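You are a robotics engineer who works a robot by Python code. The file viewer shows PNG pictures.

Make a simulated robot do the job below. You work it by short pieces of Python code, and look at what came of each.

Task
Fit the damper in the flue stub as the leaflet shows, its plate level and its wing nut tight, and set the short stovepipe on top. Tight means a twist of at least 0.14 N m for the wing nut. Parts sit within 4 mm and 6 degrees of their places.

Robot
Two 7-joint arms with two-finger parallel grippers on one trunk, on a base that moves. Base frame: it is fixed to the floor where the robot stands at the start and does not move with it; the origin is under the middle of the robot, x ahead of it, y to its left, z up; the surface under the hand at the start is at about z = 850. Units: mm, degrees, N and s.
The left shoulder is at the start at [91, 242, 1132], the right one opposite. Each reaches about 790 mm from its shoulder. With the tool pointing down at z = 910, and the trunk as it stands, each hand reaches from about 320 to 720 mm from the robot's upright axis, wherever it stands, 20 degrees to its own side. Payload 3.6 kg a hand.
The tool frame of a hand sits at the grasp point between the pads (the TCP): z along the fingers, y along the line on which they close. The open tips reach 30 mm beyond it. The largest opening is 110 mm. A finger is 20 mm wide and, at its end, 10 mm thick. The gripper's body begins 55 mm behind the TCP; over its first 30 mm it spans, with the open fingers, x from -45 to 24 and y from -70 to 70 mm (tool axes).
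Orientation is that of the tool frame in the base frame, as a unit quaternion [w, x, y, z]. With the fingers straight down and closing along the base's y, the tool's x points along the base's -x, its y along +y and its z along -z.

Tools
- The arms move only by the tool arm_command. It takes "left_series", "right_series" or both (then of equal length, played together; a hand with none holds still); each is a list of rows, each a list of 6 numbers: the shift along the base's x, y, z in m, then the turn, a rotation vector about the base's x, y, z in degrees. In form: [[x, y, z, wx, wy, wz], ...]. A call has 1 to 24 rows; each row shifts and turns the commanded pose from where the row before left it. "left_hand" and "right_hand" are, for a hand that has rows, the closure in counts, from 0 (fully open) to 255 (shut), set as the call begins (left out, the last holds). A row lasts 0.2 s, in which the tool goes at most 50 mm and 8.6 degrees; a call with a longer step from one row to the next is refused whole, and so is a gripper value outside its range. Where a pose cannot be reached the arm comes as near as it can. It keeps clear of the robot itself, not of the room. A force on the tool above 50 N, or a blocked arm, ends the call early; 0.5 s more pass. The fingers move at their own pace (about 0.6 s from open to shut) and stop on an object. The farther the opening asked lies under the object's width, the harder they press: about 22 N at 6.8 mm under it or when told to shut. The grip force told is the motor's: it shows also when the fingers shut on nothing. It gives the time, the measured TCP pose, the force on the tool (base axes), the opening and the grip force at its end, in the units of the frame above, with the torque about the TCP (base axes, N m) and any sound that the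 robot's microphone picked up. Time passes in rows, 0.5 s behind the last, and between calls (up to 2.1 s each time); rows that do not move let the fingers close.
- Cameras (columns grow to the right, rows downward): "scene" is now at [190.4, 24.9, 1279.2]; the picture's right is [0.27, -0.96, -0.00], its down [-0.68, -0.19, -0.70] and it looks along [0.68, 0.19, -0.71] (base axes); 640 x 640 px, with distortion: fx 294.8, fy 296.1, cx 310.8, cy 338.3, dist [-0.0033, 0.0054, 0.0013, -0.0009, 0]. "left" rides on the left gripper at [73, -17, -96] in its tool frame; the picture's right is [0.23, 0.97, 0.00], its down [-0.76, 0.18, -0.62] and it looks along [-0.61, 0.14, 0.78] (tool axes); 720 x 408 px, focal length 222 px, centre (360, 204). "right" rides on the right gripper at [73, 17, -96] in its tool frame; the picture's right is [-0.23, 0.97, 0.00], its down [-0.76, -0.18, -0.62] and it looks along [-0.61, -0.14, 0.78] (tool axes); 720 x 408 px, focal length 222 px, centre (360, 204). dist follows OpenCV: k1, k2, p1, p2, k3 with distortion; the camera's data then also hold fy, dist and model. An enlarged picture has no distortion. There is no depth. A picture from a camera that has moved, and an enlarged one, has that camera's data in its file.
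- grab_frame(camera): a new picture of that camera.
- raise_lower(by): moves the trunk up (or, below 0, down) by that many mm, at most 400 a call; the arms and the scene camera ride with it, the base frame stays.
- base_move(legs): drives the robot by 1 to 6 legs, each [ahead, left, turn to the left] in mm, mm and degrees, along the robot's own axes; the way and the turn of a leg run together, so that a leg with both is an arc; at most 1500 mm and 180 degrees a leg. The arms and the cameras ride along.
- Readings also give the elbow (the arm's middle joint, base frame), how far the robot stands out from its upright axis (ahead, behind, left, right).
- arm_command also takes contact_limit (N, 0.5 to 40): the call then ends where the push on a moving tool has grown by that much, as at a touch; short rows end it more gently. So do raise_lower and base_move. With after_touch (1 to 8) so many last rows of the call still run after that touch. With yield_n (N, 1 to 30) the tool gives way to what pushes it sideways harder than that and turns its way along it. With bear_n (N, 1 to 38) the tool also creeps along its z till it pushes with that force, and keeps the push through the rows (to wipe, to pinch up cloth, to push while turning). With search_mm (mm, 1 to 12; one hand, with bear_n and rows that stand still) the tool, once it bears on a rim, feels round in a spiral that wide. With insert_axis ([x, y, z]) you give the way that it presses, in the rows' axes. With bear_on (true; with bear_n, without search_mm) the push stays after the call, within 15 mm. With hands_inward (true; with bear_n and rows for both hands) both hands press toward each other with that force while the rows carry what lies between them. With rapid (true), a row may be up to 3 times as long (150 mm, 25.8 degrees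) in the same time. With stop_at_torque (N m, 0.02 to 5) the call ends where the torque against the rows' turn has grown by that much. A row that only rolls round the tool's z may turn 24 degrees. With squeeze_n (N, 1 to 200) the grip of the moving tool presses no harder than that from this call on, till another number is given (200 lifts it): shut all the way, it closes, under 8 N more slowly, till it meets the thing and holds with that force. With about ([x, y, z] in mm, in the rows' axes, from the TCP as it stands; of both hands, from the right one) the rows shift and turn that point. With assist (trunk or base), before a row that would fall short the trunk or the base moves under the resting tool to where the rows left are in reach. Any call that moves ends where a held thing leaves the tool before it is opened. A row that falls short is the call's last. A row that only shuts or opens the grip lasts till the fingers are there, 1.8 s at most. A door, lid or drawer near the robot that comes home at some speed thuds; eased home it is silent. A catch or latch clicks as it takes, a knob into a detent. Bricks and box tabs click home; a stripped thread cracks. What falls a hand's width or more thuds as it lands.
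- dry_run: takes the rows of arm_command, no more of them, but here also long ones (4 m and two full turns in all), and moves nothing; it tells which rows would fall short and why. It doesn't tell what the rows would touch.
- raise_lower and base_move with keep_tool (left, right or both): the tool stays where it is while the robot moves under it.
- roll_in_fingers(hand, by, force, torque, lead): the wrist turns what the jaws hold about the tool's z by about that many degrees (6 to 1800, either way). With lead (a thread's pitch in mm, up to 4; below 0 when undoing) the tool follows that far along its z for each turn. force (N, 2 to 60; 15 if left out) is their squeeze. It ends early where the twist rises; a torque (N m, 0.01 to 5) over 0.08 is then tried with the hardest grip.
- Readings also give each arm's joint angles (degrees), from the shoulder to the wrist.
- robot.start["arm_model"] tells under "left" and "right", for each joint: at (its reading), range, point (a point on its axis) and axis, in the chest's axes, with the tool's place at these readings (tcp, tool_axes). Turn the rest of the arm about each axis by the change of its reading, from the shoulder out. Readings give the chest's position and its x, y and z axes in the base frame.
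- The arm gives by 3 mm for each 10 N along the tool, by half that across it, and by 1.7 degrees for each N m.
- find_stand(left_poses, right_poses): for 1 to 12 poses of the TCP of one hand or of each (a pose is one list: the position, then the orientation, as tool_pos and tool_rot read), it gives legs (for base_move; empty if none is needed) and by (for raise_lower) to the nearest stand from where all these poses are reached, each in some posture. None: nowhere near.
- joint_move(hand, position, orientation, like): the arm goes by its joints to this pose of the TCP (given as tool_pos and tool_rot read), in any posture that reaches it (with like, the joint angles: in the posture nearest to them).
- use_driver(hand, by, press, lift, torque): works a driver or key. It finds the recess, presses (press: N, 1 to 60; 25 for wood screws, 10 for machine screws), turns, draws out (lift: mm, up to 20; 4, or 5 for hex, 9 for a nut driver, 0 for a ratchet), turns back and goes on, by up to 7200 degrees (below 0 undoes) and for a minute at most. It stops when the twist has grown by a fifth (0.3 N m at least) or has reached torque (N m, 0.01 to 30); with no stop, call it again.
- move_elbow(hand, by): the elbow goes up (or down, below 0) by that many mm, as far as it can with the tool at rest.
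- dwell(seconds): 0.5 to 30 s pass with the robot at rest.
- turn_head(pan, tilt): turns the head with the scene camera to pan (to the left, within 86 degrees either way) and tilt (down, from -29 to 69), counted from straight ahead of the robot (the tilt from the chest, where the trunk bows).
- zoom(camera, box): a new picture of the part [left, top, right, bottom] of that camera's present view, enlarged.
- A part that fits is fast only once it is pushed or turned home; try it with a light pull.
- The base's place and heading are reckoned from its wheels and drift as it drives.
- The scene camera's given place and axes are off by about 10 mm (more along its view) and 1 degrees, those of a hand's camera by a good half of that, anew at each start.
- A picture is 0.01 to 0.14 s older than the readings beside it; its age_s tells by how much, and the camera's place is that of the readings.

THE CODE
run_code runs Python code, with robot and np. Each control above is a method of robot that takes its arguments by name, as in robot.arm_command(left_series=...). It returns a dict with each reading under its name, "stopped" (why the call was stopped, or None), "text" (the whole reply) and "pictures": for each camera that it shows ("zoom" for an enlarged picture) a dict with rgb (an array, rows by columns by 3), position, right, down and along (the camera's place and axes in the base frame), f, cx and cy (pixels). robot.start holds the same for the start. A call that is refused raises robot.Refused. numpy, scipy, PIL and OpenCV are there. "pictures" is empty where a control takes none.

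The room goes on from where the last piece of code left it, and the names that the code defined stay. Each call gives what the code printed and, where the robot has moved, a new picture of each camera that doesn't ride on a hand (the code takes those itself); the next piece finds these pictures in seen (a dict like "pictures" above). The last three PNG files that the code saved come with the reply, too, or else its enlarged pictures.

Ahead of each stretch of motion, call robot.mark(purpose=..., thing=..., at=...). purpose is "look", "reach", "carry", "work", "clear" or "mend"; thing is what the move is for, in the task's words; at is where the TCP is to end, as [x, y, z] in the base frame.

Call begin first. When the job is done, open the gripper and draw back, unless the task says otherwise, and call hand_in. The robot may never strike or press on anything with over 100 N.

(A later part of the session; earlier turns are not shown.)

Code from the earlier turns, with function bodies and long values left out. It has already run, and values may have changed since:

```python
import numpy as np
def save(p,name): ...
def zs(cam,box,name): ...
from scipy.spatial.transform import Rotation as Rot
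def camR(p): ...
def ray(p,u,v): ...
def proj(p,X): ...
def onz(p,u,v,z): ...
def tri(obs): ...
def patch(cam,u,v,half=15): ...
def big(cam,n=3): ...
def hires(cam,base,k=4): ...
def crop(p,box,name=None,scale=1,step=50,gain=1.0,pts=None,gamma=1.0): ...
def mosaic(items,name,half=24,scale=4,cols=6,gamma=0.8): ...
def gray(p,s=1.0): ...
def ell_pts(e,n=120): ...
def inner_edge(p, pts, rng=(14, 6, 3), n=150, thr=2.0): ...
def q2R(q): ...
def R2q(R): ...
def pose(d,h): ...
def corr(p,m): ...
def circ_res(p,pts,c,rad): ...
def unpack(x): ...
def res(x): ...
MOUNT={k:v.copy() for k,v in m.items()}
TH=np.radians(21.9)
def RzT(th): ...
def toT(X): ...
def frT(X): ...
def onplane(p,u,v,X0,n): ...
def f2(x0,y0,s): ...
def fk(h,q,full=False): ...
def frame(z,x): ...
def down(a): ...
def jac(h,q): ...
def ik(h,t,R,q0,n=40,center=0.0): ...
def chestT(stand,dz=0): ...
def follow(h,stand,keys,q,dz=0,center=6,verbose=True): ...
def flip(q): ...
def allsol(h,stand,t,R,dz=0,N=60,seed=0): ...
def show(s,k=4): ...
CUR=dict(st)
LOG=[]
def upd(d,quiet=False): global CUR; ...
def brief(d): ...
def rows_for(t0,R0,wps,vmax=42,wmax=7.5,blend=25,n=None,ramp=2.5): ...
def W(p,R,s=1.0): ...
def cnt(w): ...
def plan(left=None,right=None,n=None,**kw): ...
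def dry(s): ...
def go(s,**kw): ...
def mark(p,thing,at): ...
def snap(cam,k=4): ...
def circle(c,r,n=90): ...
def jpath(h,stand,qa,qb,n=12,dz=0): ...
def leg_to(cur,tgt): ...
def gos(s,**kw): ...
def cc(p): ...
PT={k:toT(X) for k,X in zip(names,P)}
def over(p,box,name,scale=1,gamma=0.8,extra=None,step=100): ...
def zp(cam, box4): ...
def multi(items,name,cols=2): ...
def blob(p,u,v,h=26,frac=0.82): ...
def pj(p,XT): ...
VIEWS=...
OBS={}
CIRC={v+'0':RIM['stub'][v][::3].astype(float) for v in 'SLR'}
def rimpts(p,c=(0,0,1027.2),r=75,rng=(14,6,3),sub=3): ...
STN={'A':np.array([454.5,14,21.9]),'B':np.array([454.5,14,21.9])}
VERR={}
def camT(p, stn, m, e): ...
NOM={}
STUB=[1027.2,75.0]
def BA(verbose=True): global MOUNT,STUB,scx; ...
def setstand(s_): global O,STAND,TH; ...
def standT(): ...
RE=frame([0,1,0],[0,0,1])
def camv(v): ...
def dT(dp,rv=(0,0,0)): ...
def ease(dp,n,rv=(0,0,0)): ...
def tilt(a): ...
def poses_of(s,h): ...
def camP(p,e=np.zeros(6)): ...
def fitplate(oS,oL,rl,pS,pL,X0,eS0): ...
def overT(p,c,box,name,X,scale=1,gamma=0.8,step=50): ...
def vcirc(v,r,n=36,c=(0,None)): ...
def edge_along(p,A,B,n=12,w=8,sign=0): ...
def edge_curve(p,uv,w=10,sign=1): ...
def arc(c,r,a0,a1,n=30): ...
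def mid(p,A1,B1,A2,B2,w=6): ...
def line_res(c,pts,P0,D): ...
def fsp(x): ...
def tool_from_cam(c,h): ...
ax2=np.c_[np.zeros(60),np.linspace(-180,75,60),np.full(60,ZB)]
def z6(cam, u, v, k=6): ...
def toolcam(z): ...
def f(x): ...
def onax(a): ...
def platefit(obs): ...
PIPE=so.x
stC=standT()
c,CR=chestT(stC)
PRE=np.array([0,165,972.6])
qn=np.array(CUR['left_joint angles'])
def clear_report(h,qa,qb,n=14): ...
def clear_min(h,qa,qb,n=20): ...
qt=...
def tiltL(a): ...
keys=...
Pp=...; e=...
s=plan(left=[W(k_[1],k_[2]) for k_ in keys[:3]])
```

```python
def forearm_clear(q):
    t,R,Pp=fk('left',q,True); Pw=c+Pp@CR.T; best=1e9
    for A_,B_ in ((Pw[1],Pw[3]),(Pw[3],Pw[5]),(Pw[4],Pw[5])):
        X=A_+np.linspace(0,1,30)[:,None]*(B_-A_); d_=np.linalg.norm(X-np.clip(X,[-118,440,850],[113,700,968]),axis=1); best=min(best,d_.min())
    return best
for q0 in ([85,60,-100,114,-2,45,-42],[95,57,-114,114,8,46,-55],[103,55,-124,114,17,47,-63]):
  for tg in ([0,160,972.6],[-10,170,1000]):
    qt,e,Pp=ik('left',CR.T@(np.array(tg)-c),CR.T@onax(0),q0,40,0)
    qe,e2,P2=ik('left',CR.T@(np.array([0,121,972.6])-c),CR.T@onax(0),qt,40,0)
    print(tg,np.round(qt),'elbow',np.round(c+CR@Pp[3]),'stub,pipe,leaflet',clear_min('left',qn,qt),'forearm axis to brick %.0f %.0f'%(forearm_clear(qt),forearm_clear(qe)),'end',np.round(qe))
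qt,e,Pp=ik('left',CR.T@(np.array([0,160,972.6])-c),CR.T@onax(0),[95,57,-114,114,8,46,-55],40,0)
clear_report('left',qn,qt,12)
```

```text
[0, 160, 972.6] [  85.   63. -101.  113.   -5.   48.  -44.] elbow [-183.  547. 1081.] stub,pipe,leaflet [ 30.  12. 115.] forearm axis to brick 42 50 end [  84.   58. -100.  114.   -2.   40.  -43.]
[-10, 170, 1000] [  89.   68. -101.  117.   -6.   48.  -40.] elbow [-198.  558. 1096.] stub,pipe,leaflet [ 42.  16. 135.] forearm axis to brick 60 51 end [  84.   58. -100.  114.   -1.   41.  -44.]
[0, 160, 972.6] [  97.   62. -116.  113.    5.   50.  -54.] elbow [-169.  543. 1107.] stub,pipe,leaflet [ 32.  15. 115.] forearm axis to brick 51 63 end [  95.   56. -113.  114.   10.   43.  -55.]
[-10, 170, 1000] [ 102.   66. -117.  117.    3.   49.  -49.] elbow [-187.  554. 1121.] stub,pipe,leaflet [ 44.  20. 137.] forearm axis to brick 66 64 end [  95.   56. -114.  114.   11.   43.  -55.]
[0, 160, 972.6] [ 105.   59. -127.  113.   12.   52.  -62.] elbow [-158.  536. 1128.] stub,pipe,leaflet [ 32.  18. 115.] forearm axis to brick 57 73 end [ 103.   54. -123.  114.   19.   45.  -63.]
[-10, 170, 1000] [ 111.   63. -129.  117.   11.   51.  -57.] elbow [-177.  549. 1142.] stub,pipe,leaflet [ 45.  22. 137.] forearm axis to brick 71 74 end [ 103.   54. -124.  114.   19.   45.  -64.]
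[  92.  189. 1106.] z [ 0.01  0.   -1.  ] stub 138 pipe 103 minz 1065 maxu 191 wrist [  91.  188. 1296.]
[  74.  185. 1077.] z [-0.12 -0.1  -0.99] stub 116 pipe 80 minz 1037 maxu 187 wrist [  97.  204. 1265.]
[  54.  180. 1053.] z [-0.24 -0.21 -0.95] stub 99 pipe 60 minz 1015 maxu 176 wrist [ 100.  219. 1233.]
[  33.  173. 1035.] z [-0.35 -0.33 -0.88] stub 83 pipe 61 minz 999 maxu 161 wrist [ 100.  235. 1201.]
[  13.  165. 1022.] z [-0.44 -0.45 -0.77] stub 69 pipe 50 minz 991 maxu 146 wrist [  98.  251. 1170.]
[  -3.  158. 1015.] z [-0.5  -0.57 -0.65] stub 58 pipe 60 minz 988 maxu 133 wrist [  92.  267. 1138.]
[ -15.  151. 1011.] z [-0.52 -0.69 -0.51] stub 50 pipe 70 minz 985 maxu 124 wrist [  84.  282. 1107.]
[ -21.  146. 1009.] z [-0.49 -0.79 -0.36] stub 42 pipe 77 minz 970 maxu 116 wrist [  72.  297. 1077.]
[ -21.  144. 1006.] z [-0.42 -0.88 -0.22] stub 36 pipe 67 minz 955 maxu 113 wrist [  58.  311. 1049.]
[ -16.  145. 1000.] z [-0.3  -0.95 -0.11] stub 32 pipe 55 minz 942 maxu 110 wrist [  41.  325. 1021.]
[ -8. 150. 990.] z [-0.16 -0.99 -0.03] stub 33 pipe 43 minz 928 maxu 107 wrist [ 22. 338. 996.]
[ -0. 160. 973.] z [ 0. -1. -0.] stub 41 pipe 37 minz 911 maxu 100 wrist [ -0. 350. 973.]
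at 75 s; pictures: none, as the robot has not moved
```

```python
def model_pts(q,c_=None,CR_=None):
    c_=c if c_ is None else c_; CR_=CR if CR_ is None else CR_
    t,R,Pp=fk('left',q,True); t=c_+CR_@t; R=CR_@R; Pw=c_+Pp@CR_.T
    pts=np.array([[0,0,41],[0,0,0]]+[[x_,y_,z_] for x_ in (-48,-10,24) for y_ in (-62,-30,0,30,62) for z_ in (-55,-110)]+[[103,-17,-100],[85,-17,-80],[92,-38,-105],[92,0,-105],[85,-17,-125]])@R.T+t
    X=[np.c_[pts,np.zeros(len(pts))]]
    for A_,B_,r_ in ((Pw[1],Pw[3],62),(Pw[3],Pw[4],50),(Pw[4],Pw[5],45),(Pw[5],Pw[5],62),(Pw[5],t-110*R[:,2],48)):
        X.append(np.c_[A_+np.linspace(0,1,12)[:,None]*(B_-A_),np.full(12,r_)])
    return np.concatenate(X)
def clr(q,**kw):
    X=model_pts(q,**kw); p=X[:,:3]; r_=X[:,3]
    def dc(C_,r,top): return (np.hypot(np.maximum(np.hypot(p[:,0]-C_[0],p[:,1]-C_[1])-r,0),np.maximum(p[:,2]-top,0))-r_).min()
    return np.array([dc((0,0),78,1027),dc(PIPE,78,1053),(np.linalg.norm(p-np.clip(p,[-118,440,850],[113,700,968]),axis=1)-r_).min(),(((p-[175,0,857])@np.array([-0.861,0,0.509]))-r_).min()])
def cart(q,keys,c_=None,CR_=None):
    c_=c if c_ is None else c_; CR_=CR if CR_ is None else CR_
    t0,R0=fk('left',q); t0=c_+CR_@t0; R0=CR_@R0; out=[]; worst=0
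    for t,R in keys:
        t=np.array(t,float); rv=Rot.from_matrix(R@R0.T).as_rotvec()
        for s_ in np.linspace(0,1,9)[1:]:
            q,e,Pp=ik('left',CR_.T@(t0+(t-t0)*s_-c_),CR_.T@Rot.from_rotvec(rv*s_).as_matrix()@R0,q,8,0); out.append(clr(q,c_=c_,CR_=CR_)); worst=max(worst,e)
        t0,R0=t,R
    return q,np.round(np.min(out,0)),round(worst),np.round(c_+CR_@Pp[3])
print('stub pipe brick leaflet')
for tg,a in [((-40,175,1120),90),((-30,165,1110),90),((-40,175,1140),90)]:
  for q0 in ([132,73,-128,129,-152,-45,83],[145,55,-142,129,-125,-60,70],[150,45,-146,129,-110,-75,60]):
    qt,e,Pp=ik('left',CR.T@(np.array(tg)-c),CR.T@onax(a),q0,40,0)
    cj=np.round(np.min([clr(qn+(qt-qn)*s_) for s_ in np.linspace(0,1,20)],0))
    print(tg,np.round(qt),round(e),'joint',cj,'then',*cart(qt,[([0,160,972.6],onax(90)),([0,121,972.6],onax(90))]))
print('rows first, then flip')
q1_,c1,e1,el=cart(qn,[([-20,185,1085],tiltL(45)),([-30,175,1050],tiltL(75))]); print(np.round(q1_),c1,e1,el)
for a in (0,45,90):
    qt,e,Pp=ik('left',CR.T@(np.array([0,165,972.6])-c),CR.T@onax(a),[116,48,-142,114,-120,-58,130-a],40,0)
    print(a,np.round(qt),np.round(np.min([clr(q1_+(qt-q1_)*s_) for s_ in np.linspace(0,1,20)],0)),np.round(clr(qt)))
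```

```text
stub pipe brick leaflet
(-40, 175, 1120) [ 133.   73. -128.  129. -152.  -45.   83.] 0 joint [112.  45. 108.  63.] then [ 101.4    54.49 -121.81  114.08 -139.02  -44.84   51.15] [  2.  44.  11. 132.] 0 [-138.  520. 1117.]
(-40, 175, 1120) [ 148.   67. -147.  129. -138.  -49.   72.] 0 joint [107.  40. 108.  67.] then [ 111.03   49.81 -134.92  114.08 -125.18  -50.39   42.68] [  2.  44.  20. 132.] 0 [-122.  506. 1149.]
(-40, 175, 1120) [ 148.   67. -147.  129. -138.  -49.   72.] 0 joint [107.  40. 108.  67.] then [ 111.03   49.81 -134.92  114.08 -125.18  -50.39   42.68] [  2.  44.  20. 132.] 0 [-122.  506. 1149.]
(-30, 165, 1110) [ 129.   70. -126.  127. -149.  -44.   79.] 0 joint [ 97.  35. 104.  58.] then [ 101.19   54.57 -121.54  114.08 -139.29  -44.75   51.33] [  2.  44.  11. 132.] 0 [-138.  521. 1117.]
(-30, 165, 1110) [ 145.   63. -147.  127. -133.  -49.   66.] 0 joint [ 90.  30. 104.  63.] then [ 112.53   48.79 -137.08  114.08 -122.79  -51.61   41.42] [  2.  44.  22. 132.] 0 [-119.  502. 1154.]
(-30, 165, 1110) [ 145.   63. -147.  127. -133.  -49.   66.] 0 joint [ 90.  30. 104.  63.] then [ 112.53   48.79 -137.08  114.08 -122.8   -51.6    41.42] [  2.  44.  22. 132.] 0 [-119.  502. 1154.]
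(-40, 175, 1140) [ 136.   73. -127.  129. -152.  -45.   87.] 0 joint [129.  48. 126.  69.] then [ 101.36   54.51 -121.76  114.08 -139.07  -44.82   51.18] [  2.  44.  11. 132.] 0 [-138.  520. 1117.]
(-40, 175, 1140) [ 152.   67. -147.  129. -138.  -49.   76.] 0 joint [126.  48. 126.  73.] then [ 111.09   49.77 -135.    114.08 -125.09  -50.43   42.63] [  2.  44.  20. 132.] 0 [-122.  506. 1149.]
(-40, 175, 1140) [ 152.   67. -147.  129. -138.  -49.   76.] 0 joint [126.  48. 126.  73.] then [ 111.09   49.77 -135.    114.08 -125.09  -50.44   42.63] [  2.  44.  20. 132.] 0 [-122.  506. 1149.]
rows first, then flip
[ 54.  67. -42. 127. -60.  55.  18.] [ 62.  53.  46. 171.] 0 [-230.  561. 1045.]
0 [ 119.   52. -146.  113. -123.  -61.  136.] [ 33.  13.  21. 101.] [ 46.  35.  21. 111.]
45 [ 119.   52. -146.  113. -123.  -61.   91.] [ 33.  16.  21. 112.] [ 46.  40.  21. 144.]
90 [ 119.   52. -146.  113. -123.  -61.   46.] [ 33.  20.  21. 111.] [ 46.  45.  21. 132.]
at 75 s; pictures: none, as the robot has not moved
```

```python
tg=np.array([-40,175,1120.])
qt,e,Pp=ik('left',CR.T@(tg-c),CR.T@onax(90),[146,67,-145,129,-139,-49,72],40,0); print(qt)
mark('carry','wing nut',frT([0,152,972.6]))
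d=upd(robot.joint_move(hand='left',position=[float(v) for v in frT(tg)],orientation=R2q(RzT(TH)@onax(90)),like=[float(v) for v in qt]))
print(toT(d['left_elbow']))
qn2=np.array(CUR['left_joint angles'])
print(*cart(qn2,[([-10,165,1010],onax(20)),([0,152,972.6],onax(0))]))
```

```text
[ 147.36   67.92 -145.75  129.21 -139.44  -48.34   73.28]
Traceback (most recent call last):
  File "code71", line 5, in <module>
    d=upd(robot.joint_move(hand='left',position=[float(v) for v in frT(tg)],orientation=R2q(RzT(TH)@onax(90)),like=[float(v) for v in qt]))
          ~~~~~~~~~~~~~~~~^^^^^^^^^^^^^^^^^^^^^^^^^^^^^^^^^^^^^^^^^^^^^^^^^^^^^^^^^^^^^^^^^^^^^^^^^^^^^^^^^^^^^^^^^^^^^^^^^^^^^^^^^^^^^^^^
Refused: it found no way there; nothing moved
at 75 s; pictures: scene
```

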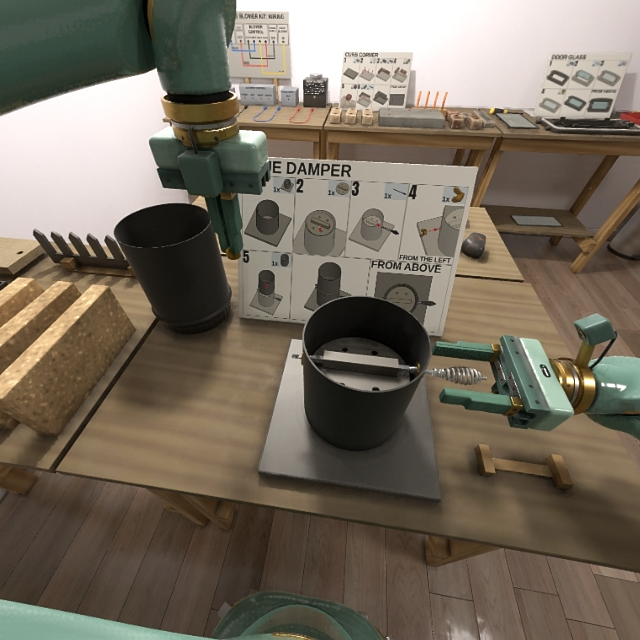

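```python
def stray(qa,qb,n=25):
    Pth=np.array([c+CR@fk('left',qa+(qb-qa)*s_)[0] for s_ in np.linspace(0,1,n)]); A_,B_=Pth[0],Pth[-1]; D=B_-A_
    k_=np.clip((Pth-A_)@D/(D@D),0,1); return round(np.linalg.norm(Pth-A_-k_[:,None]*D,axis=1).max()),round(min(A_[2],B_[2])-Pth[:,2].min())
print(stray(qn,qt)); clear_report('left',qn,qt,10)
for tg,a in [((-40,175,1120),90),((-20,200,1120),90),((0,190,1150),90),((0,190,1150),45),((0,160,1150),90)]:
  for q0 in ([132,73,-128,129,-152,-45,83],[140,60,-138,129,-135,-55,70]):
    q0=np.array(q0,float); q0[6]+=90-a
    qt,e,Pp=ik('left',CR.T@(np.array(tg)-c),CR.T@onax(a),q0,40,0)
    print(tg,a,np.round(qt),stray(qn,qt),np.round(np.min([clr(qn+(qt-qn)*s_) for s_ in np.linspace(0,1,20)],0)))
```

```text
(120, 7)
[  92.  189. 1106.] z [ 0.01  0.   -1.  ] stub 138 pipe 103 minz 1065 maxu 191 wrist [  91.  188. 1296.]
[ 141.  211. 1099.] z [ 0.3   0.02 -0.95] stub 143 pipe 58 minz 1060 maxu 207 wrist [  84.  208. 1280.]
[ 179.  225. 1103.] z [ 0.54 -0.03 -0.84] stub 155 pipe 45 minz 1068 maxu 210 wrist [  76.  231. 1263.]
[ 201.  229. 1111.] z [ 0.7  -0.13 -0.7 ] stub 166 pipe 58 minz 1083 maxu 229 wrist [  67.  254. 1244.]
[ 204.  223. 1120.] z [ 0.78 -0.29 -0.55] stub 168 pipe 62 minz 1097 maxu 236 wrist [  55.  278. 1224.]
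[ 189.  211. 1125.] z [ 0.78 -0.47 -0.42] stub 160 pipe 56 minz 1105 maxu 220 wrist [  41.  300. 1204.]
[ 154.  195. 1126.] z [ 0.68 -0.67 -0.3 ] stub 148 pipe 48 minz 1098 maxu 182 wrist [  24.  321. 1183.]
[ 102.  181. 1125.] z [ 0.51 -0.84 -0.19] stub 140 pipe 44 minz 1091 maxu 129 wrist [   5.  340. 1161.]
[  36.  173. 1122.] z [ 0.28 -0.96 -0.09] stub 112 pipe 61 minz 1083 maxu 81 wrist [ -17.  354. 1140.]
[ -40.  175. 1120.] z [ 0. -1. -0.] stub 112 pipe 97 minz 1075 maxu 22 wrist [ -40.  365. 1120.]
(-40, 175, 1120) 90 [ 133.   73. -128.  129. -152.  -45.   83.] (127, 8) [112.  45. 108.  63.]
(-40, 175, 1120) 90 [ 147.   68. -145.  129. -140.  -48.   74.] (120, 7) [107.  40. 108.  66.]
(-20, 200, 1120) 90 [ 133.   74. -129.  123. -152.  -52.   88.] (144, 6) [124.  44.  98.  56.]
(-20, 200, 1120) 90 [ 147.   69. -146.  123. -141.  -55.   79.] (138, 6) [124.  41.  98.  59.]
(0, 190, 1150) 90 [ 135.   69. -126.  119. -149.  -52.   91.] (150, 4) [138.  52. 130.  61.]
(0, 190, 1150) 90 [ 148.   64. -143.  119. -137.  -56.   82.] (141, 3) [138.  53. 130.  63.]
(0, 190, 1150) 45 [ 135.   69. -126.  119. -149.  -52.  136.] (150, 4) [138.  52. 130.  61.]
(0, 190, 1150) 45 [ 148.   64. -143.  119. -137.  -56.  127.] (141, 3) [138.  53. 130.  63.]
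(0, 160, 1150) 90 [ 133.   65. -124.  121. -146.  -46.   85.] (135, 5) [130.  58. 141.  64.]
(0, 160, 1150) 90 [ 145.   60. -139.  121. -134.  -51.   76.] (126, 5) [130.  60. 141.  66.]
at 75 s; pictures: none, as the robot has not moved
```

```python
tg=np.array([0,170,1145.])
qt,e,Pp=ik('left',CR.T@(tg-c),CR.T@onax(90),[137,64,-130,121,-143,-48,83],40,0); print(qt,np.round(np.min([clr(qn+(qt-qn)*s_) for s_ in np.linspace(0,1,20)],0)))
print(*cart(qt,[([0,160,1010],onax(20)),([0,152,972.6],onax(0))]))
d=upd(robot.joint_move(hand='left',position=[float(v) for v in frT(tg)],orientation=R2q(RzT(TH)@onax(90)),like=[float(v) for v in qt]))
print(toT(d['left_elbow']))
qn2=np.array(CUR['left_joint angles'])
print(*cart(qn2,[([0,160,1010],onax(20)),([0,152,972.6],onax(0))]))
```

```text
[ 137.23   65.16 -130.26  120.69 -143.33  -49.46   83.31] [129.  56. 132.  62.]
[ 117.58   50.54 -144.35  113.17 -122.05  -58.36  134.24] [ 33.  37.  29. 111.] 0 [-130.  511. 1169.]
Traceback (most recent call last):
  File "code73", line 5, in <module>
    d=upd(robot.joint_move(hand='left',position=[float(v) for v in frT(tg)],orientation=R2q(RzT(TH)@onax(90)),like=[float(v) for v in qt]))
          ~~~~~~~~~~~~~~~~^^^^^^^^^^^^^^^^^^^^^^^^^^^^^^^^^^^^^^^^^^^^^^^^^^^^^^^^^^^^^^^^^^^^^^^^^^^^^^^^^^^^^^^^^^^^^^^^^^^^^^^^^^^^^^^^
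Refused: it found no way there; nothing moved
at 75 s; pictures: scene
```

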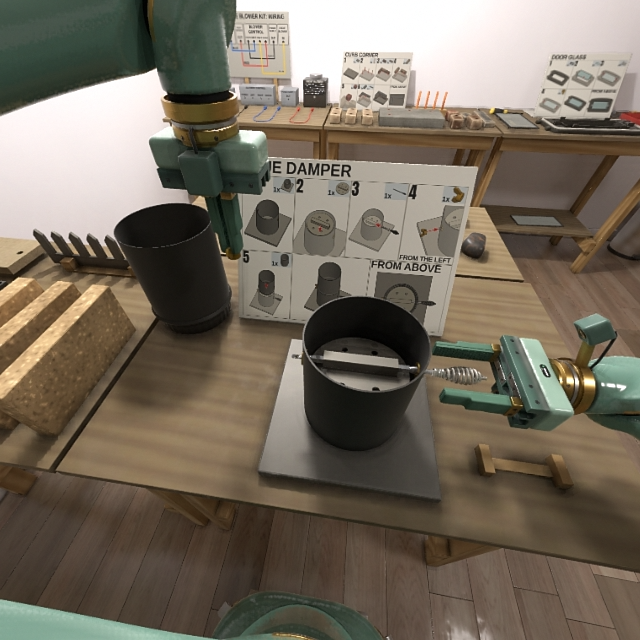

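```python
def sim_stand(S_,a0=0,verbose=False):
    c_,CR_=chestT(S_)
    t0,R0=fk('left',qn); t0=c_+CR_@t0
    q,c1,e1,el=cart(qn,[([15,185,1075],tiltL(35)),([0,170,1010],tiltL(70)),([0,155,972.6],onax(0)),([0,135,972.6],onax(0))],c_,CR_)
    s='%s start %s in %s e%d elbow %s q %s'%(S_,np.round(t0),c1,e1,el,np.round(q).astype(int))
    cm=[];em=0
    for rep in range(2):
        q,c2,e2,el2=cart(q,[([0,130,972.6],onax(a)) for a in (80,160)],c_,CR_); qa=q.copy()
        q,c3,e3,el3=cart(q,[([0,130,972.6],onax(a)) for a in (70,-20)],c_,CR_); cm+=[c2,c3]; em=max(em,e2,e3)
    print(s,'\n     strokes',np.min(cm,0),em,el2,np.round(qa).astype(int),el3,np.round(q).astype(int))
for S_ in [stC,(-430,-60,0),(-470,-60,0),(-450,-110,0),(-500,-20,0),(-440,-40,-10),(-440,0,-15)]: sim_stand(tuple(np.round(S_,1)))
```

```text
(np.float64(-429.4), np.float64(38.3), np.float64(0.1)) start [  92.  188. 1106.] in [ 16.  28. -45. 111.] e0 elbow [-221.  511.  956.] q [ 39  51 -43 114 -55  53  -5] 
     strokes [ 11.  45. -40. 105.] 0 [-240.  464.  899.] [  28   38  -24  114  -77   67 -156] [-219.  509.  955.] [ 40  51 -43 114 -55  52  16]
(np.int64(-430), np.int64(-60), np.int64(0)) start [  92.   89. 1106.] in [ 16.  28.   0. 111.] e0 elbow [-241.  467. 1048.] q [ 55  70 -65 108 -28  64 -34] 
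     strokes [ 11.  45.  -6. 105.] 14 [-266.  433.  960.] [  26   56  -23  108  -56   73 -172] [-244.  464. 1034.] [ 49  69 -56 108 -32  64 -10]
(np.int64(-470), np.int64(-60), np.int64(0)) start [  52.   89. 1106.] in [ 16.  28.  -5. 111.] e0 elbow [-257.  449. 1022.] q [ 54  63 -57  99 -36  69 -28] 
     strokes [ 11.  45.   0. 105.] 7 [-274.  411.  946.] [  34   49  -24   99  -63   80 -172] [-257.  446. 1016.] [ 52  62 -55  99 -38  69  -6]
(np.int64(-450), np.int64(-110), np.int64(0)) start [  72.   39. 1106.] in [ 16.  28.  20. 111.] e0 elbow [-258.  420. 1064.] q [ 63  72 -72  98 -28  77 -40] 
     strokes [ 11.  45.  22. 105.] 29 [-284.  371.  945.] [  25   51  -13   99  -66   90 -172] [-272.  410. 1017.] [ 40  66 -41  99 -42  79  -9]
(np.int64(-500), np.int64(-20), np.int64(0)) start [  22.  129. 1106.] in [ 16.  28. -16. 111.] e0 elbow [-260.  452.  982.] q [ 51  51 -48  94 -48  69 -18] 
     strokes [ 11.  45.  -7. 105.] 0 [-270.  413.  927.] [  39   40  -26   95  -71   80 -168] [-257.  452.  984.] [ 52  51 -49  95 -47  68   2]
(np.int64(-440), np.int64(-40), np.int64(-10)) start [ 100.   16. 1106.] in [ 16.  28.  19. 111.] e0 elbow [-207.  478. 1106.] q [ 75  85 -94 114 -10  61 -50] 
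     strokes [ 11.  45. -10. 105.] 114 [-255.  455.  988.] [   2   63   -3  115  -47   67 -172] [-220.  478. 1075.] [ 23  82 -37 115 -19  60 -21]
(np.int64(-440), np.int64(0), np.int64(-15)) start [ 103.    9. 1106.] in [ 16.  28.  16. 111.] e0 elbow [-179.  503. 1115.] q [  84   89 -106  120   -3   54  -54] 
     strokes [ 11.  45.  24. 105.] 145 [-178.  502. 1110.] [  59   88  -80  121   -3   53 -172] [-178.  502. 1111.] [ 62  88 -83 121  -3  53 -33]
at 75 s; pictures: none, as the robot has not moved
```

```python
def swivel_to(q,z):
    t,R=fk('left',q); q=q.copy()
    for i in range(400):
        tt,RR,J,Pp=jac('left',q); ez=(c+CR@Pp[3])[2]
        if abs(ez-z)<1: break
        n_=np.linalg.svd(J)[2][-1]; dz=(CR@(jac('left',q+n_*0.5)[3][3]-Pp[3]))[2]
        q2,e,_=ik('left',t,R,q+n_*np.sign(dz*(z-ez))*min(1.5,abs(z-ez)/2),5,0)
        if e>0.5: break
        q=q2
    return q
qa,c1,e1,el=cart(qn,[([20,185,1095],tiltL(45)),([0,170,1060],onax(0))]); print('level pose',np.round(qa),c1,el)
for ez in (1160,1190,1210):
    q=swivel_to(qa,ez); print('elbow',ez,np.round(q))
    q,c2,e2,el2=cart(q,[([0,155,972.6],onax(0)),([0,135,972.6],onax(0))]); print('   down',np.round(q),c2,e2,el2)
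    for rep in range(2):
        q,c2,e2,el2=cart(q,[([0,130,972.6],onax(a)) for a in (10,100)]); print('   fwd',np.round(q),c2,e2,el2)
        q,c2,e2,el2=cart(q,[([0,130,972.6],onax(a)) for a in (10,-80)]); print('   back',np.round(q),c2,e2,el2)
```

```text
level pose [ 44.  58. -34. 119. -52.  56.   6.] [ 61.  28.  -6. 155.] [-221.  535.  994.]
elbow 1160 [ 118.   66. -124.  119.    7.   49.  -43.]
   down [ 101.   57. -121.  114.   13.   47.  -59.] [ 16.  33.  12. 111.] 0 [-149.  529. 1115.]
   fwd [  79.   60.  -94.  114.   -8.   42. -139.] [ 11.  45.  -1. 111.] 0 [-171.  536. 1062.]
   back [ 115.   48. -141.  114.   31.   55.    2.] [ 11.  46.   1. 105.] 0 [-119.  501. 1165.]
   fwd [  79.   60.  -93.  114.   -8.   42. -139.] [ 11.  46.  -2. 105.] 0 [-172.  536. 1061.]
   back [ 115.   48. -141.  114.   31.   55.    2.] [ 11.  46.   1. 105.] 0 [-119.  502. 1164.]
elbow 1190 [ 129.   61. -138.  119.   16.   53.  -53.]
   down [ 109.   53. -132.  114.   22.   51.  -69.] [ 16.  33.  20. 111.] 0 [-135.  518. 1141.]
   fwd [  88.   59. -105.  114.    2.   43. -147.] [ 11.  45.   8. 111.] 0 [-161.  534. 1083.]
   back [ 119.   45. -147.  114.   35.   59.   -4.] [ 10.  45.  10. 105.] 4 [-110.  489. 1181.]
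   fwd [  84.   59.  -99.  114.   -3.   42. -143.] [ 10.  45.   3. 105.] 0 [-166.  535. 1073.]
   back [ 119.   45. -147.  114.   35.   59.   -3.] [ 11.  46.   6. 105.] 0 [-110.  489. 1180.]
elbow 1210 [ 134.   58. -146.  119.   22.   56.  -60.]
   down [ 114.   50. -139.  114.   27.   54.  -75.] [ 16.  33.  25. 111.] 0 [-126.  509. 1157.]
   fwd [  93.   58. -111.  114.    7.   44. -152.] [ 11.  45.  14. 111.] 0 [-155.  531. 1096.]
   back [ 119.   45. -147.  114.   35.   59.   -4.] [ 10.  45.  16. 105.] 4 [-110.  488. 1181.]
   fwd [  84.   59.  -99.  114.   -3.   42. -143.] [ 10.  45.   3. 105.] 0 [-166.  535. 1073.]
   back [ 119.   45. -147.  114.   35.   59.   -3.] [ 11.  46.   6. 105.] 0 [-110.  489. 1180.]
at 75 s; pictures: none, as the robot has not moved
```

```python
def sim2(S_,win=(-35,145)):
    c_,CR_=chestT(S_)
    t0,R0=fk('left',qn); t0=c_+CR_@t0
    q,c1,e1,el=cart(qn,[([15,150,1100],tiltL(35)),([0,165,1020],tiltL(70)),([0,155,972.6],onax(0)),([0,135,972.6],onax(0))],c_,CR_)
    s='%s start %s in %s e%d elbow %s q %s'%(S_,np.round(t0),c1,e1,el,np.round(q).astype(int))
    cm=[];em=0; m_=(win[0]+win[1])/2
    for rep in range(2):
        q,c2,e2,el2=cart(q,[([0,130,972.6],onax(a)) for a in (m_,win[1])],c_,CR_); qa=q.copy()
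        q,c3,e3,el3=cart(q,[([0,130,972.6],onax(a)) for a in (m_,win[0])],c_,CR_); cm+=[c2,c3]; em=max(em,e2,e3)
    print(s,'\n     strokes',np.min(cm,0),em,el2,np.round(qa).astype(int),el3,np.round(q).astype(int))
for S_ in [(-440,-130,0),(-440,-170,0),(-480,-130,0),(-440,-130,12),(-440,-170,12),(-480,-90,12)]: sim2(S_)
```

```text
(-440, -130, 0) start [  82.   19. 1106.] in [ 16.  35.  28. 111.] e0 elbow [-259.  406. 1074.] q [ 64  75 -75  98 -27  80 -44] 
     strokes [ 11.  45.  30. 105.] 25 [-276.  394. 1019.] [  34   68  -35   98  -43   82 -172] [-262.  404. 1062.] [ 56  74 -64  98 -30  80  -6]
(-440, -170, 0) start [  82.  -21. 1106.] in [ 16.  35.  33. 111.] e0 elbow [-263.  369. 1086.] q [ 70  77 -82  92 -28  90 -50] 
     strokes [ 11.  45.  48. 105.] 45 [-284.  356. 1017.] [  30   68  -28   93  -48   92 -172] [-272.  367. 1060.] [ 49  75 -56  93 -35  89  -8]
(-480, -130, 0) start [  42.   19. 1106.] in [ 16.  35.  27. 111.] e0 elbow [-272.  390. 1049.] q [ 61  68 -66  88 -34  85 -39] 
     strokes [ 11.  45.  36. 105.] 7 [-283.  374.  997.] [  41   60  -36   89  -51   88 -172] [-270.  390. 1050.] [ 62  67 -67  89 -33  83  -4]
(-440, -130, 12) start [  39.  124. 1106.] in [ 16.  35.  22. 111.] e0 elbow [-283.  381.  995.] q [ 58  50 -54  87 -51  87 -28] 
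     strokes [ 11.  45.  33. 105.] 0 [-287.  352.  949.] [  47   42  -34   88  -68   95 -165] [-281.  384. 1003.] [ 60  51 -59  88 -48  85   6]
(-440, -170, 12) start [  39.   84. 1106.] in [ 16.  35.  33. 111.] e0 elbow [-285.  352. 1015.] q [ 62  54 -60  81 -49  95 -35] 
     strokes [ 11.  45.  49. 105.] 1 [-289.  328.  969.] [  50   47  -38   82  -65  101 -172] [-283.  354. 1022.] [ 65  54 -65  82 -45  93  -1]
(-480, -90, 12) start [  -1.  164. 1106.] in [ 16.  35.  18. 111.] e0 elbow [-284.  383.  972.] q [ 58  39 -49  81 -60  87 -22] 
     strokes [ 11.  45.  32. 105.] 0 [-285.  356.  939.] [  51   32  -35   81  -75   94 -162] [-282.  386.  977.] [ 60  40 -52  81 -57  85  13]
at 75 s; pictures: none, as the robot has not moved
```

```python
SD=(-442,-130,12); lg=leg_to(standT(),SD); print(lg)
mark('carry','wing nut',frT([37,124,1104]))
d=upd(robot.base_move(legs=[lg],keep_tool='right')); print(standT(),d['chest position'],d['chest axes'])
STN['D']=STN['C'].copy(); setstand('D')
HS22=snap('scene'); HL22=snap('left'); HR22=snap('right')
PTS=[PT[k_] for k_ in ('arrow5','x','lfBL','bRin','bLin','bLout','bRout')]
XX=np.r_[PTS,circle([0,0,STUB[0]],STUB[1],60)]
overT(HS22,camP(HS22),[300,600,2400,2100],'a.png',XX,0.7,step=200)
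overT(HL22,camP(HL22),[0,0,2880,1300],'b.png',XX,0.5,step=200)
it=[]
for nm,p in (('S',HS22),('R',HR22)):
    for k_ in ('arrow5','x','lfBL'): it.append((nm+k_,p,*np.round(proj(camP(p),PT[k_])[0])))
mosaic(it,'c.png',half=24,scale=5,cols=6)
```

```text
[-30.36775865715245, -166.29175025343372, 11.885814990219622]
t 78.8 stop None
 l T[  36.5  125.6 1103.5] z[ 0.01  0.01 -1.  ] x[0.98 0.2  0.01] F[ 0.7  0.1 -0.5] M[-0.03 -0.01  0.01] w3.3 g20.9 q[ 122   31  -90   89 -116  125   16]
 r T[   1.3 -126.2  978.3] z[-0.    1.    0.01] x[ 0.   -0.01  1.  ] F[-0.   0.4 -1. ] M[-0.01  0.03  0.05] w64.1 g0.0 q[ 40  56 -47 122 -47  31 -89] 
(np.float64(-442.6419009443752), np.float64(-127.80682248321952), np.float64(11.814185009780381)) [154.7, -229.7, 1136.2] [[0.81, 0.5519, -0.1982], [-0.5631, 0.8264, -0.0004], [0.1636, 0.1119, 0.9802]]
at 79 s; pictures: scene, a.png, b.png, c.png
```

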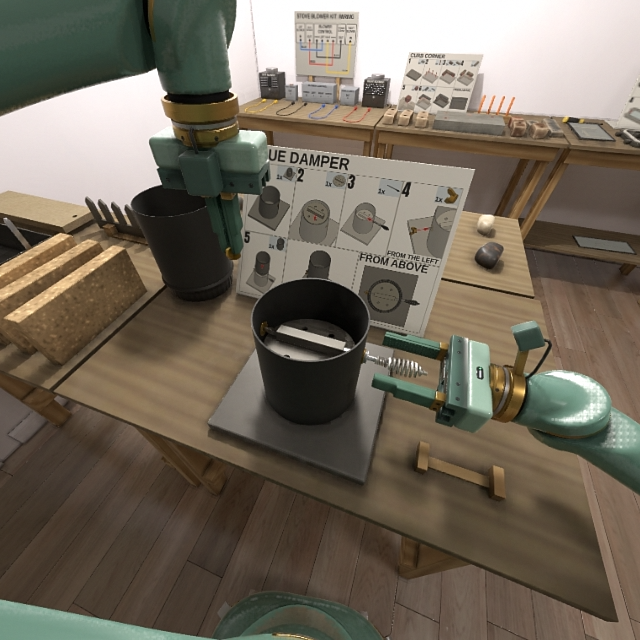

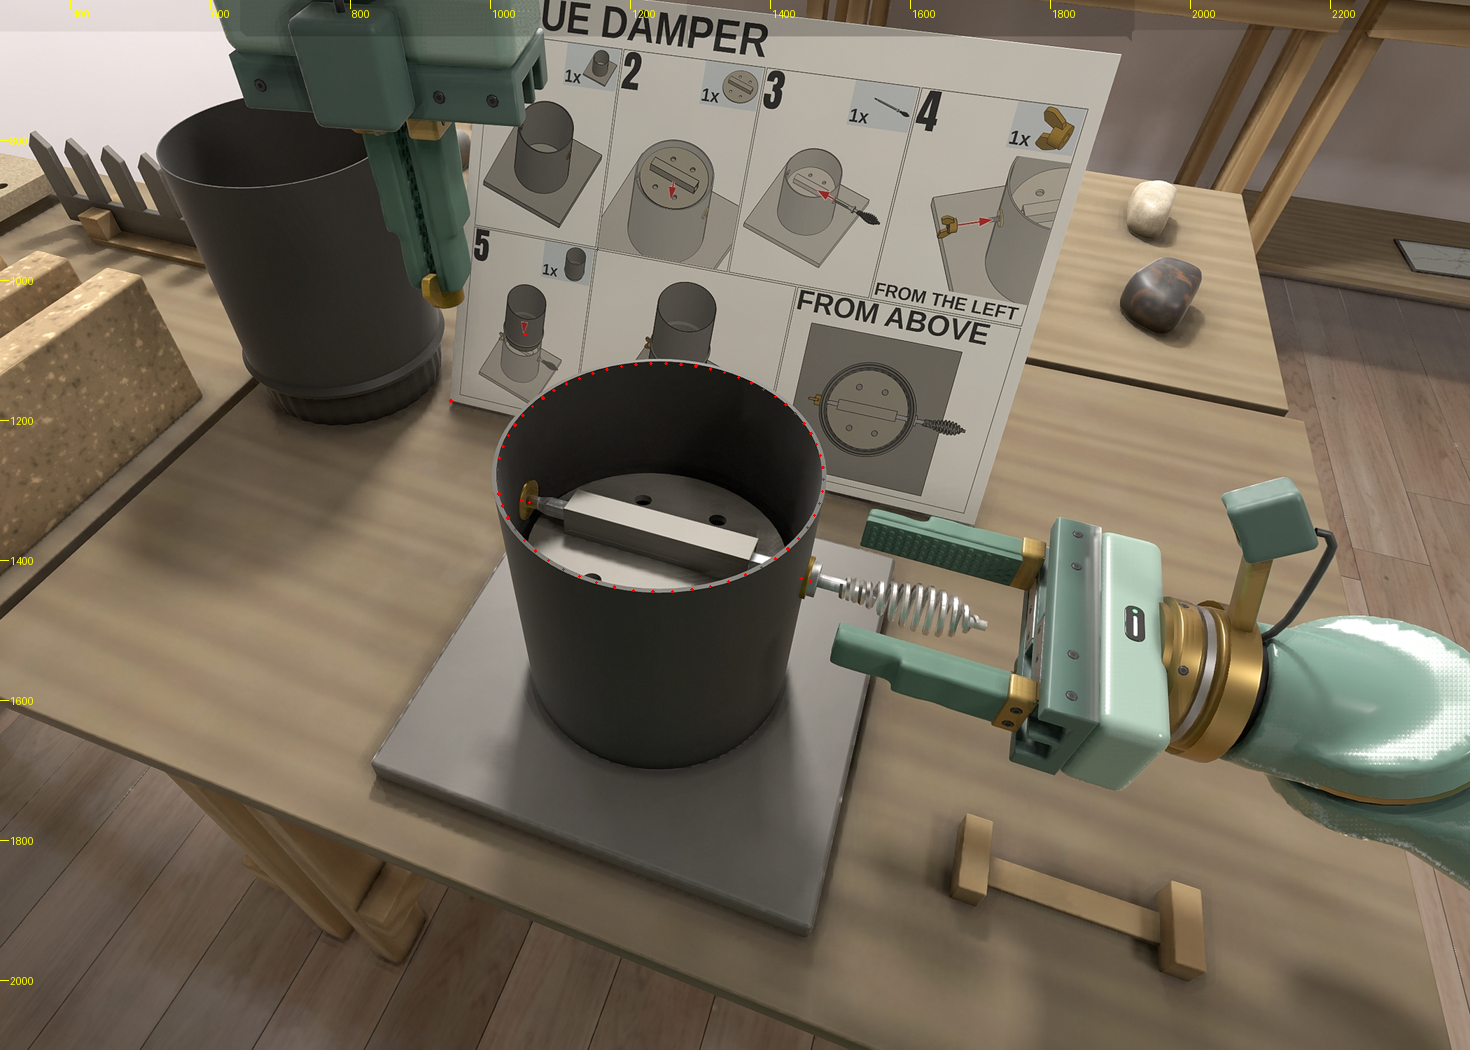

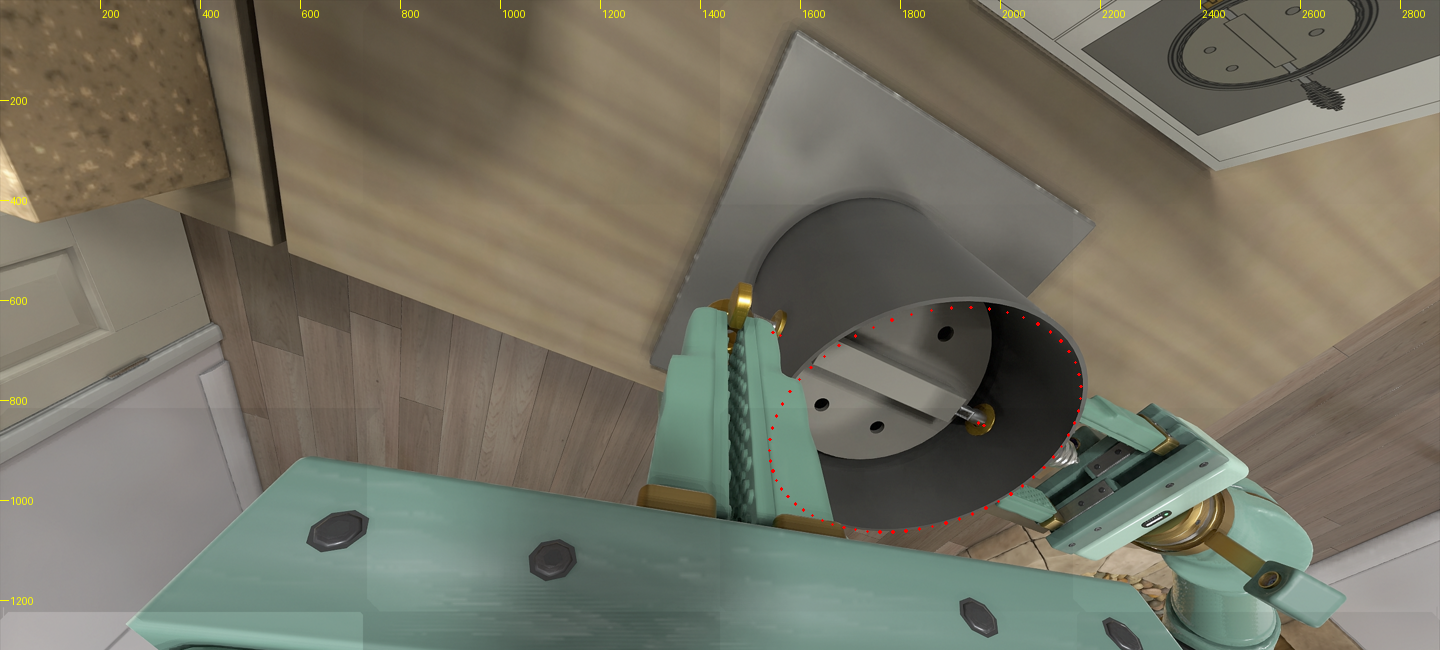

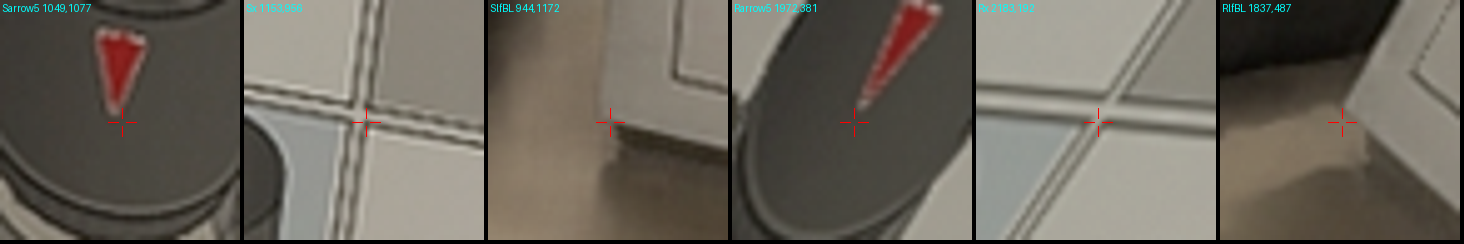

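```python
offs=[(-10,-5),(-6,-11),(-9,0),(5,-11),(7,-11),(0,-12)]
VIEWS['S22']=(HS22,'D');VIEWS['L22']=(HL22,'D');VIEWS['R22']=(HR22,'D')
for (nm,p,u,v),o in zip(it,offs): OBS[(nm[0]+'22',nm[1:])]=(u+o[0]/5,v+o[1]/5)
CIRC['S22']=rimpts(HS22,(0,0,STUB[0]),STUB[1])
r_=inner_edge(HL22,[(1700,660),(1930,603),(2110,660),(2166,770),(2080,930),(1800,1052)],rng=(12,5,3))[::2].astype(float); CIRC['L22']=r_[(r_[:,0]>1680)&(r_[:,1]<1040)]; print(len(CIRC['L22']))
CIRC['R22']=rimpts(HR22,(0,0,STUB[0]),STUB[1],rng=(12,5,3))
BA(False); setstand('D'); ZB=PT['bRin'][2]; print(STN['D'],ZB,STUB,MOUNT,[VERR[v] for v in ('S22','L22','R22')])
kL=corr(NOM['left'],MOUNT['L']); kR=corr(NOM['right'],MOUNT['R'])
brief(CUR); tR,RR=tool_from_cam(camv('R22'),'right'); tL,RL=tool_from_cam(camv('L22'),'left'); print(tR,tL)
cS=camv('S22'); stD=standT(); c,CR=chestT(stD); qn=np.array(CUR['left_joint angles'])
def rollR(a): return Rot.from_rotvec([0,np.radians(a),0]).as_matrix()@RE
keysL=[([15,150,1100],tiltL(35)),([0,165,1020],tiltL(70)),([0,154,972.6],onax(0))]
print(*cart(qn,keysL))
trT=toT(pose(CUR,'right')[0]); dR=np.array([0,-129,972.4])-tR; print(dR)
s=plan(left=[W(*keysL[0]),W(*keysL[1]),W(*keysL[2],0.7)],right=[W(trT+dR,rollR(9.7))]); dry(s)
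```

```text
39
[459.2   17.7   22.44] 973.0462053934748 [np.float64(1027.1495832643632), np.float64(75.36608437816791)] {'S': array([ 18.41,  -6.93, -19.29,   0.11,   0.08,   0.33]), 'L': array([-1.7 ,  0.82,  5.71,  0.23,  0.22,  0.53]), 'R': array([-5.14,  5.15, -0.25,  0.22,  0.1 ,  0.8 ])} [array([ 0.17,  0.18, -0.2 ,  0.01, -0.03,  0.02]), array([-0.1 , -0.27, -0.06, -0.03,  0.05, -0.  ]), array([-0.07,  0.08, -0.15, -0.  , -0.08, -0.01])]
t 78.8 stop None
 l T[  35.   124.3 1103.5] z[ 0.01  0.01 -1.  ] x[0.98 0.2  0.01] F[ 0.7  0.  -0.5] M[-0.03 -0.01  0.01] w3.3 g20.9 q[ 122   31  -90   89 -116  125   16]
 r T[  -0.8 -127.5  978.3] z[-0.    1.    0.01] x[ 0.   -0.01  1.  ] F[-0.   0.4 -1. ] M[-0.01  0.03  0.05] w64.1 g0.0 q[ 40  56 -47 122 -47  31 -89] 
[  -0.6  -126.6   979.42] [  33.57  123.69 1103.64]
[ 58.39  51.04 -54.16  83.79 -51.77  91.48 -29.99] [ 35.  35.  22. 111.] 0 [-286.  384.  999.]
[ 0.6  -2.4  -7.02]
16 rows: every row is in reach
at 79 s; pictures: scene
```

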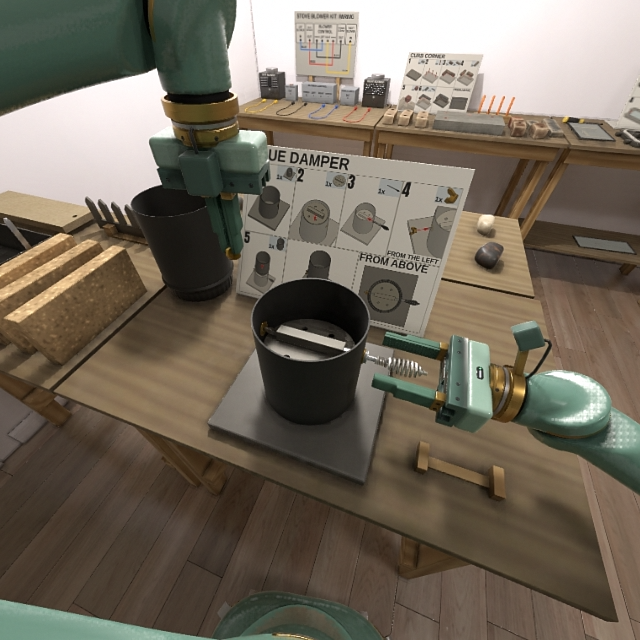

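```python
mark('carry','wing nut',frT([0,154,972.6]))
d=gos(s,right_hand=cnt(40)); print(toT(d['left_elbow']))
HL23=snap('left'); HR23=snap('right'); HS23=snap('scene')
c23=camP(HL23); axl=np.c_[np.zeros(8),np.linspace(79.3,94.8,8),np.full(8,972.6)]
overT(HL23,c23,[900,0,2100,1000],'a.png',np.r_[axl,vcirc(79.3,11),circle([0,0,STUB[0]],STUB[1],120)],1.2,gamma=0.7,step=100)
overT(HR23,camP(HR23),[1200,450,1800,1000],'b.png',np.r_[vcirc(-79.3,11),ax2[:25]],1.8,gamma=0.7)
```

```text
t 82.5 stop None
 l T[ -2.3 154.8 972. ] z[ 0. -1.  0.] x[ 1.  0. -0.] F[-0.2 -0.8  0. ] M[-0.03  0.01  0.03] w3.3 g22.1 q[ 58  51 -54  84 -52  92 -30]
 r T[   1.2 -130.3  972.6] z[ 0.01  1.   -0.  ] x[0.17 0.   0.98] F[ 0.3  0.3 -0.3] M[ 0.02  0.   -0.01] w40.2 g0.1 q[ 40  57 -49 121 -45  30 -82] ["left joints allow a turn about the tool's z of: [150.0, -240.0]", "right joints allow a turn about the tool's z of: [350.0, -100.0]"]
[-288.57  384.55  996.5 ]
at 82 s; pictures: scene, a.png, b.png
```

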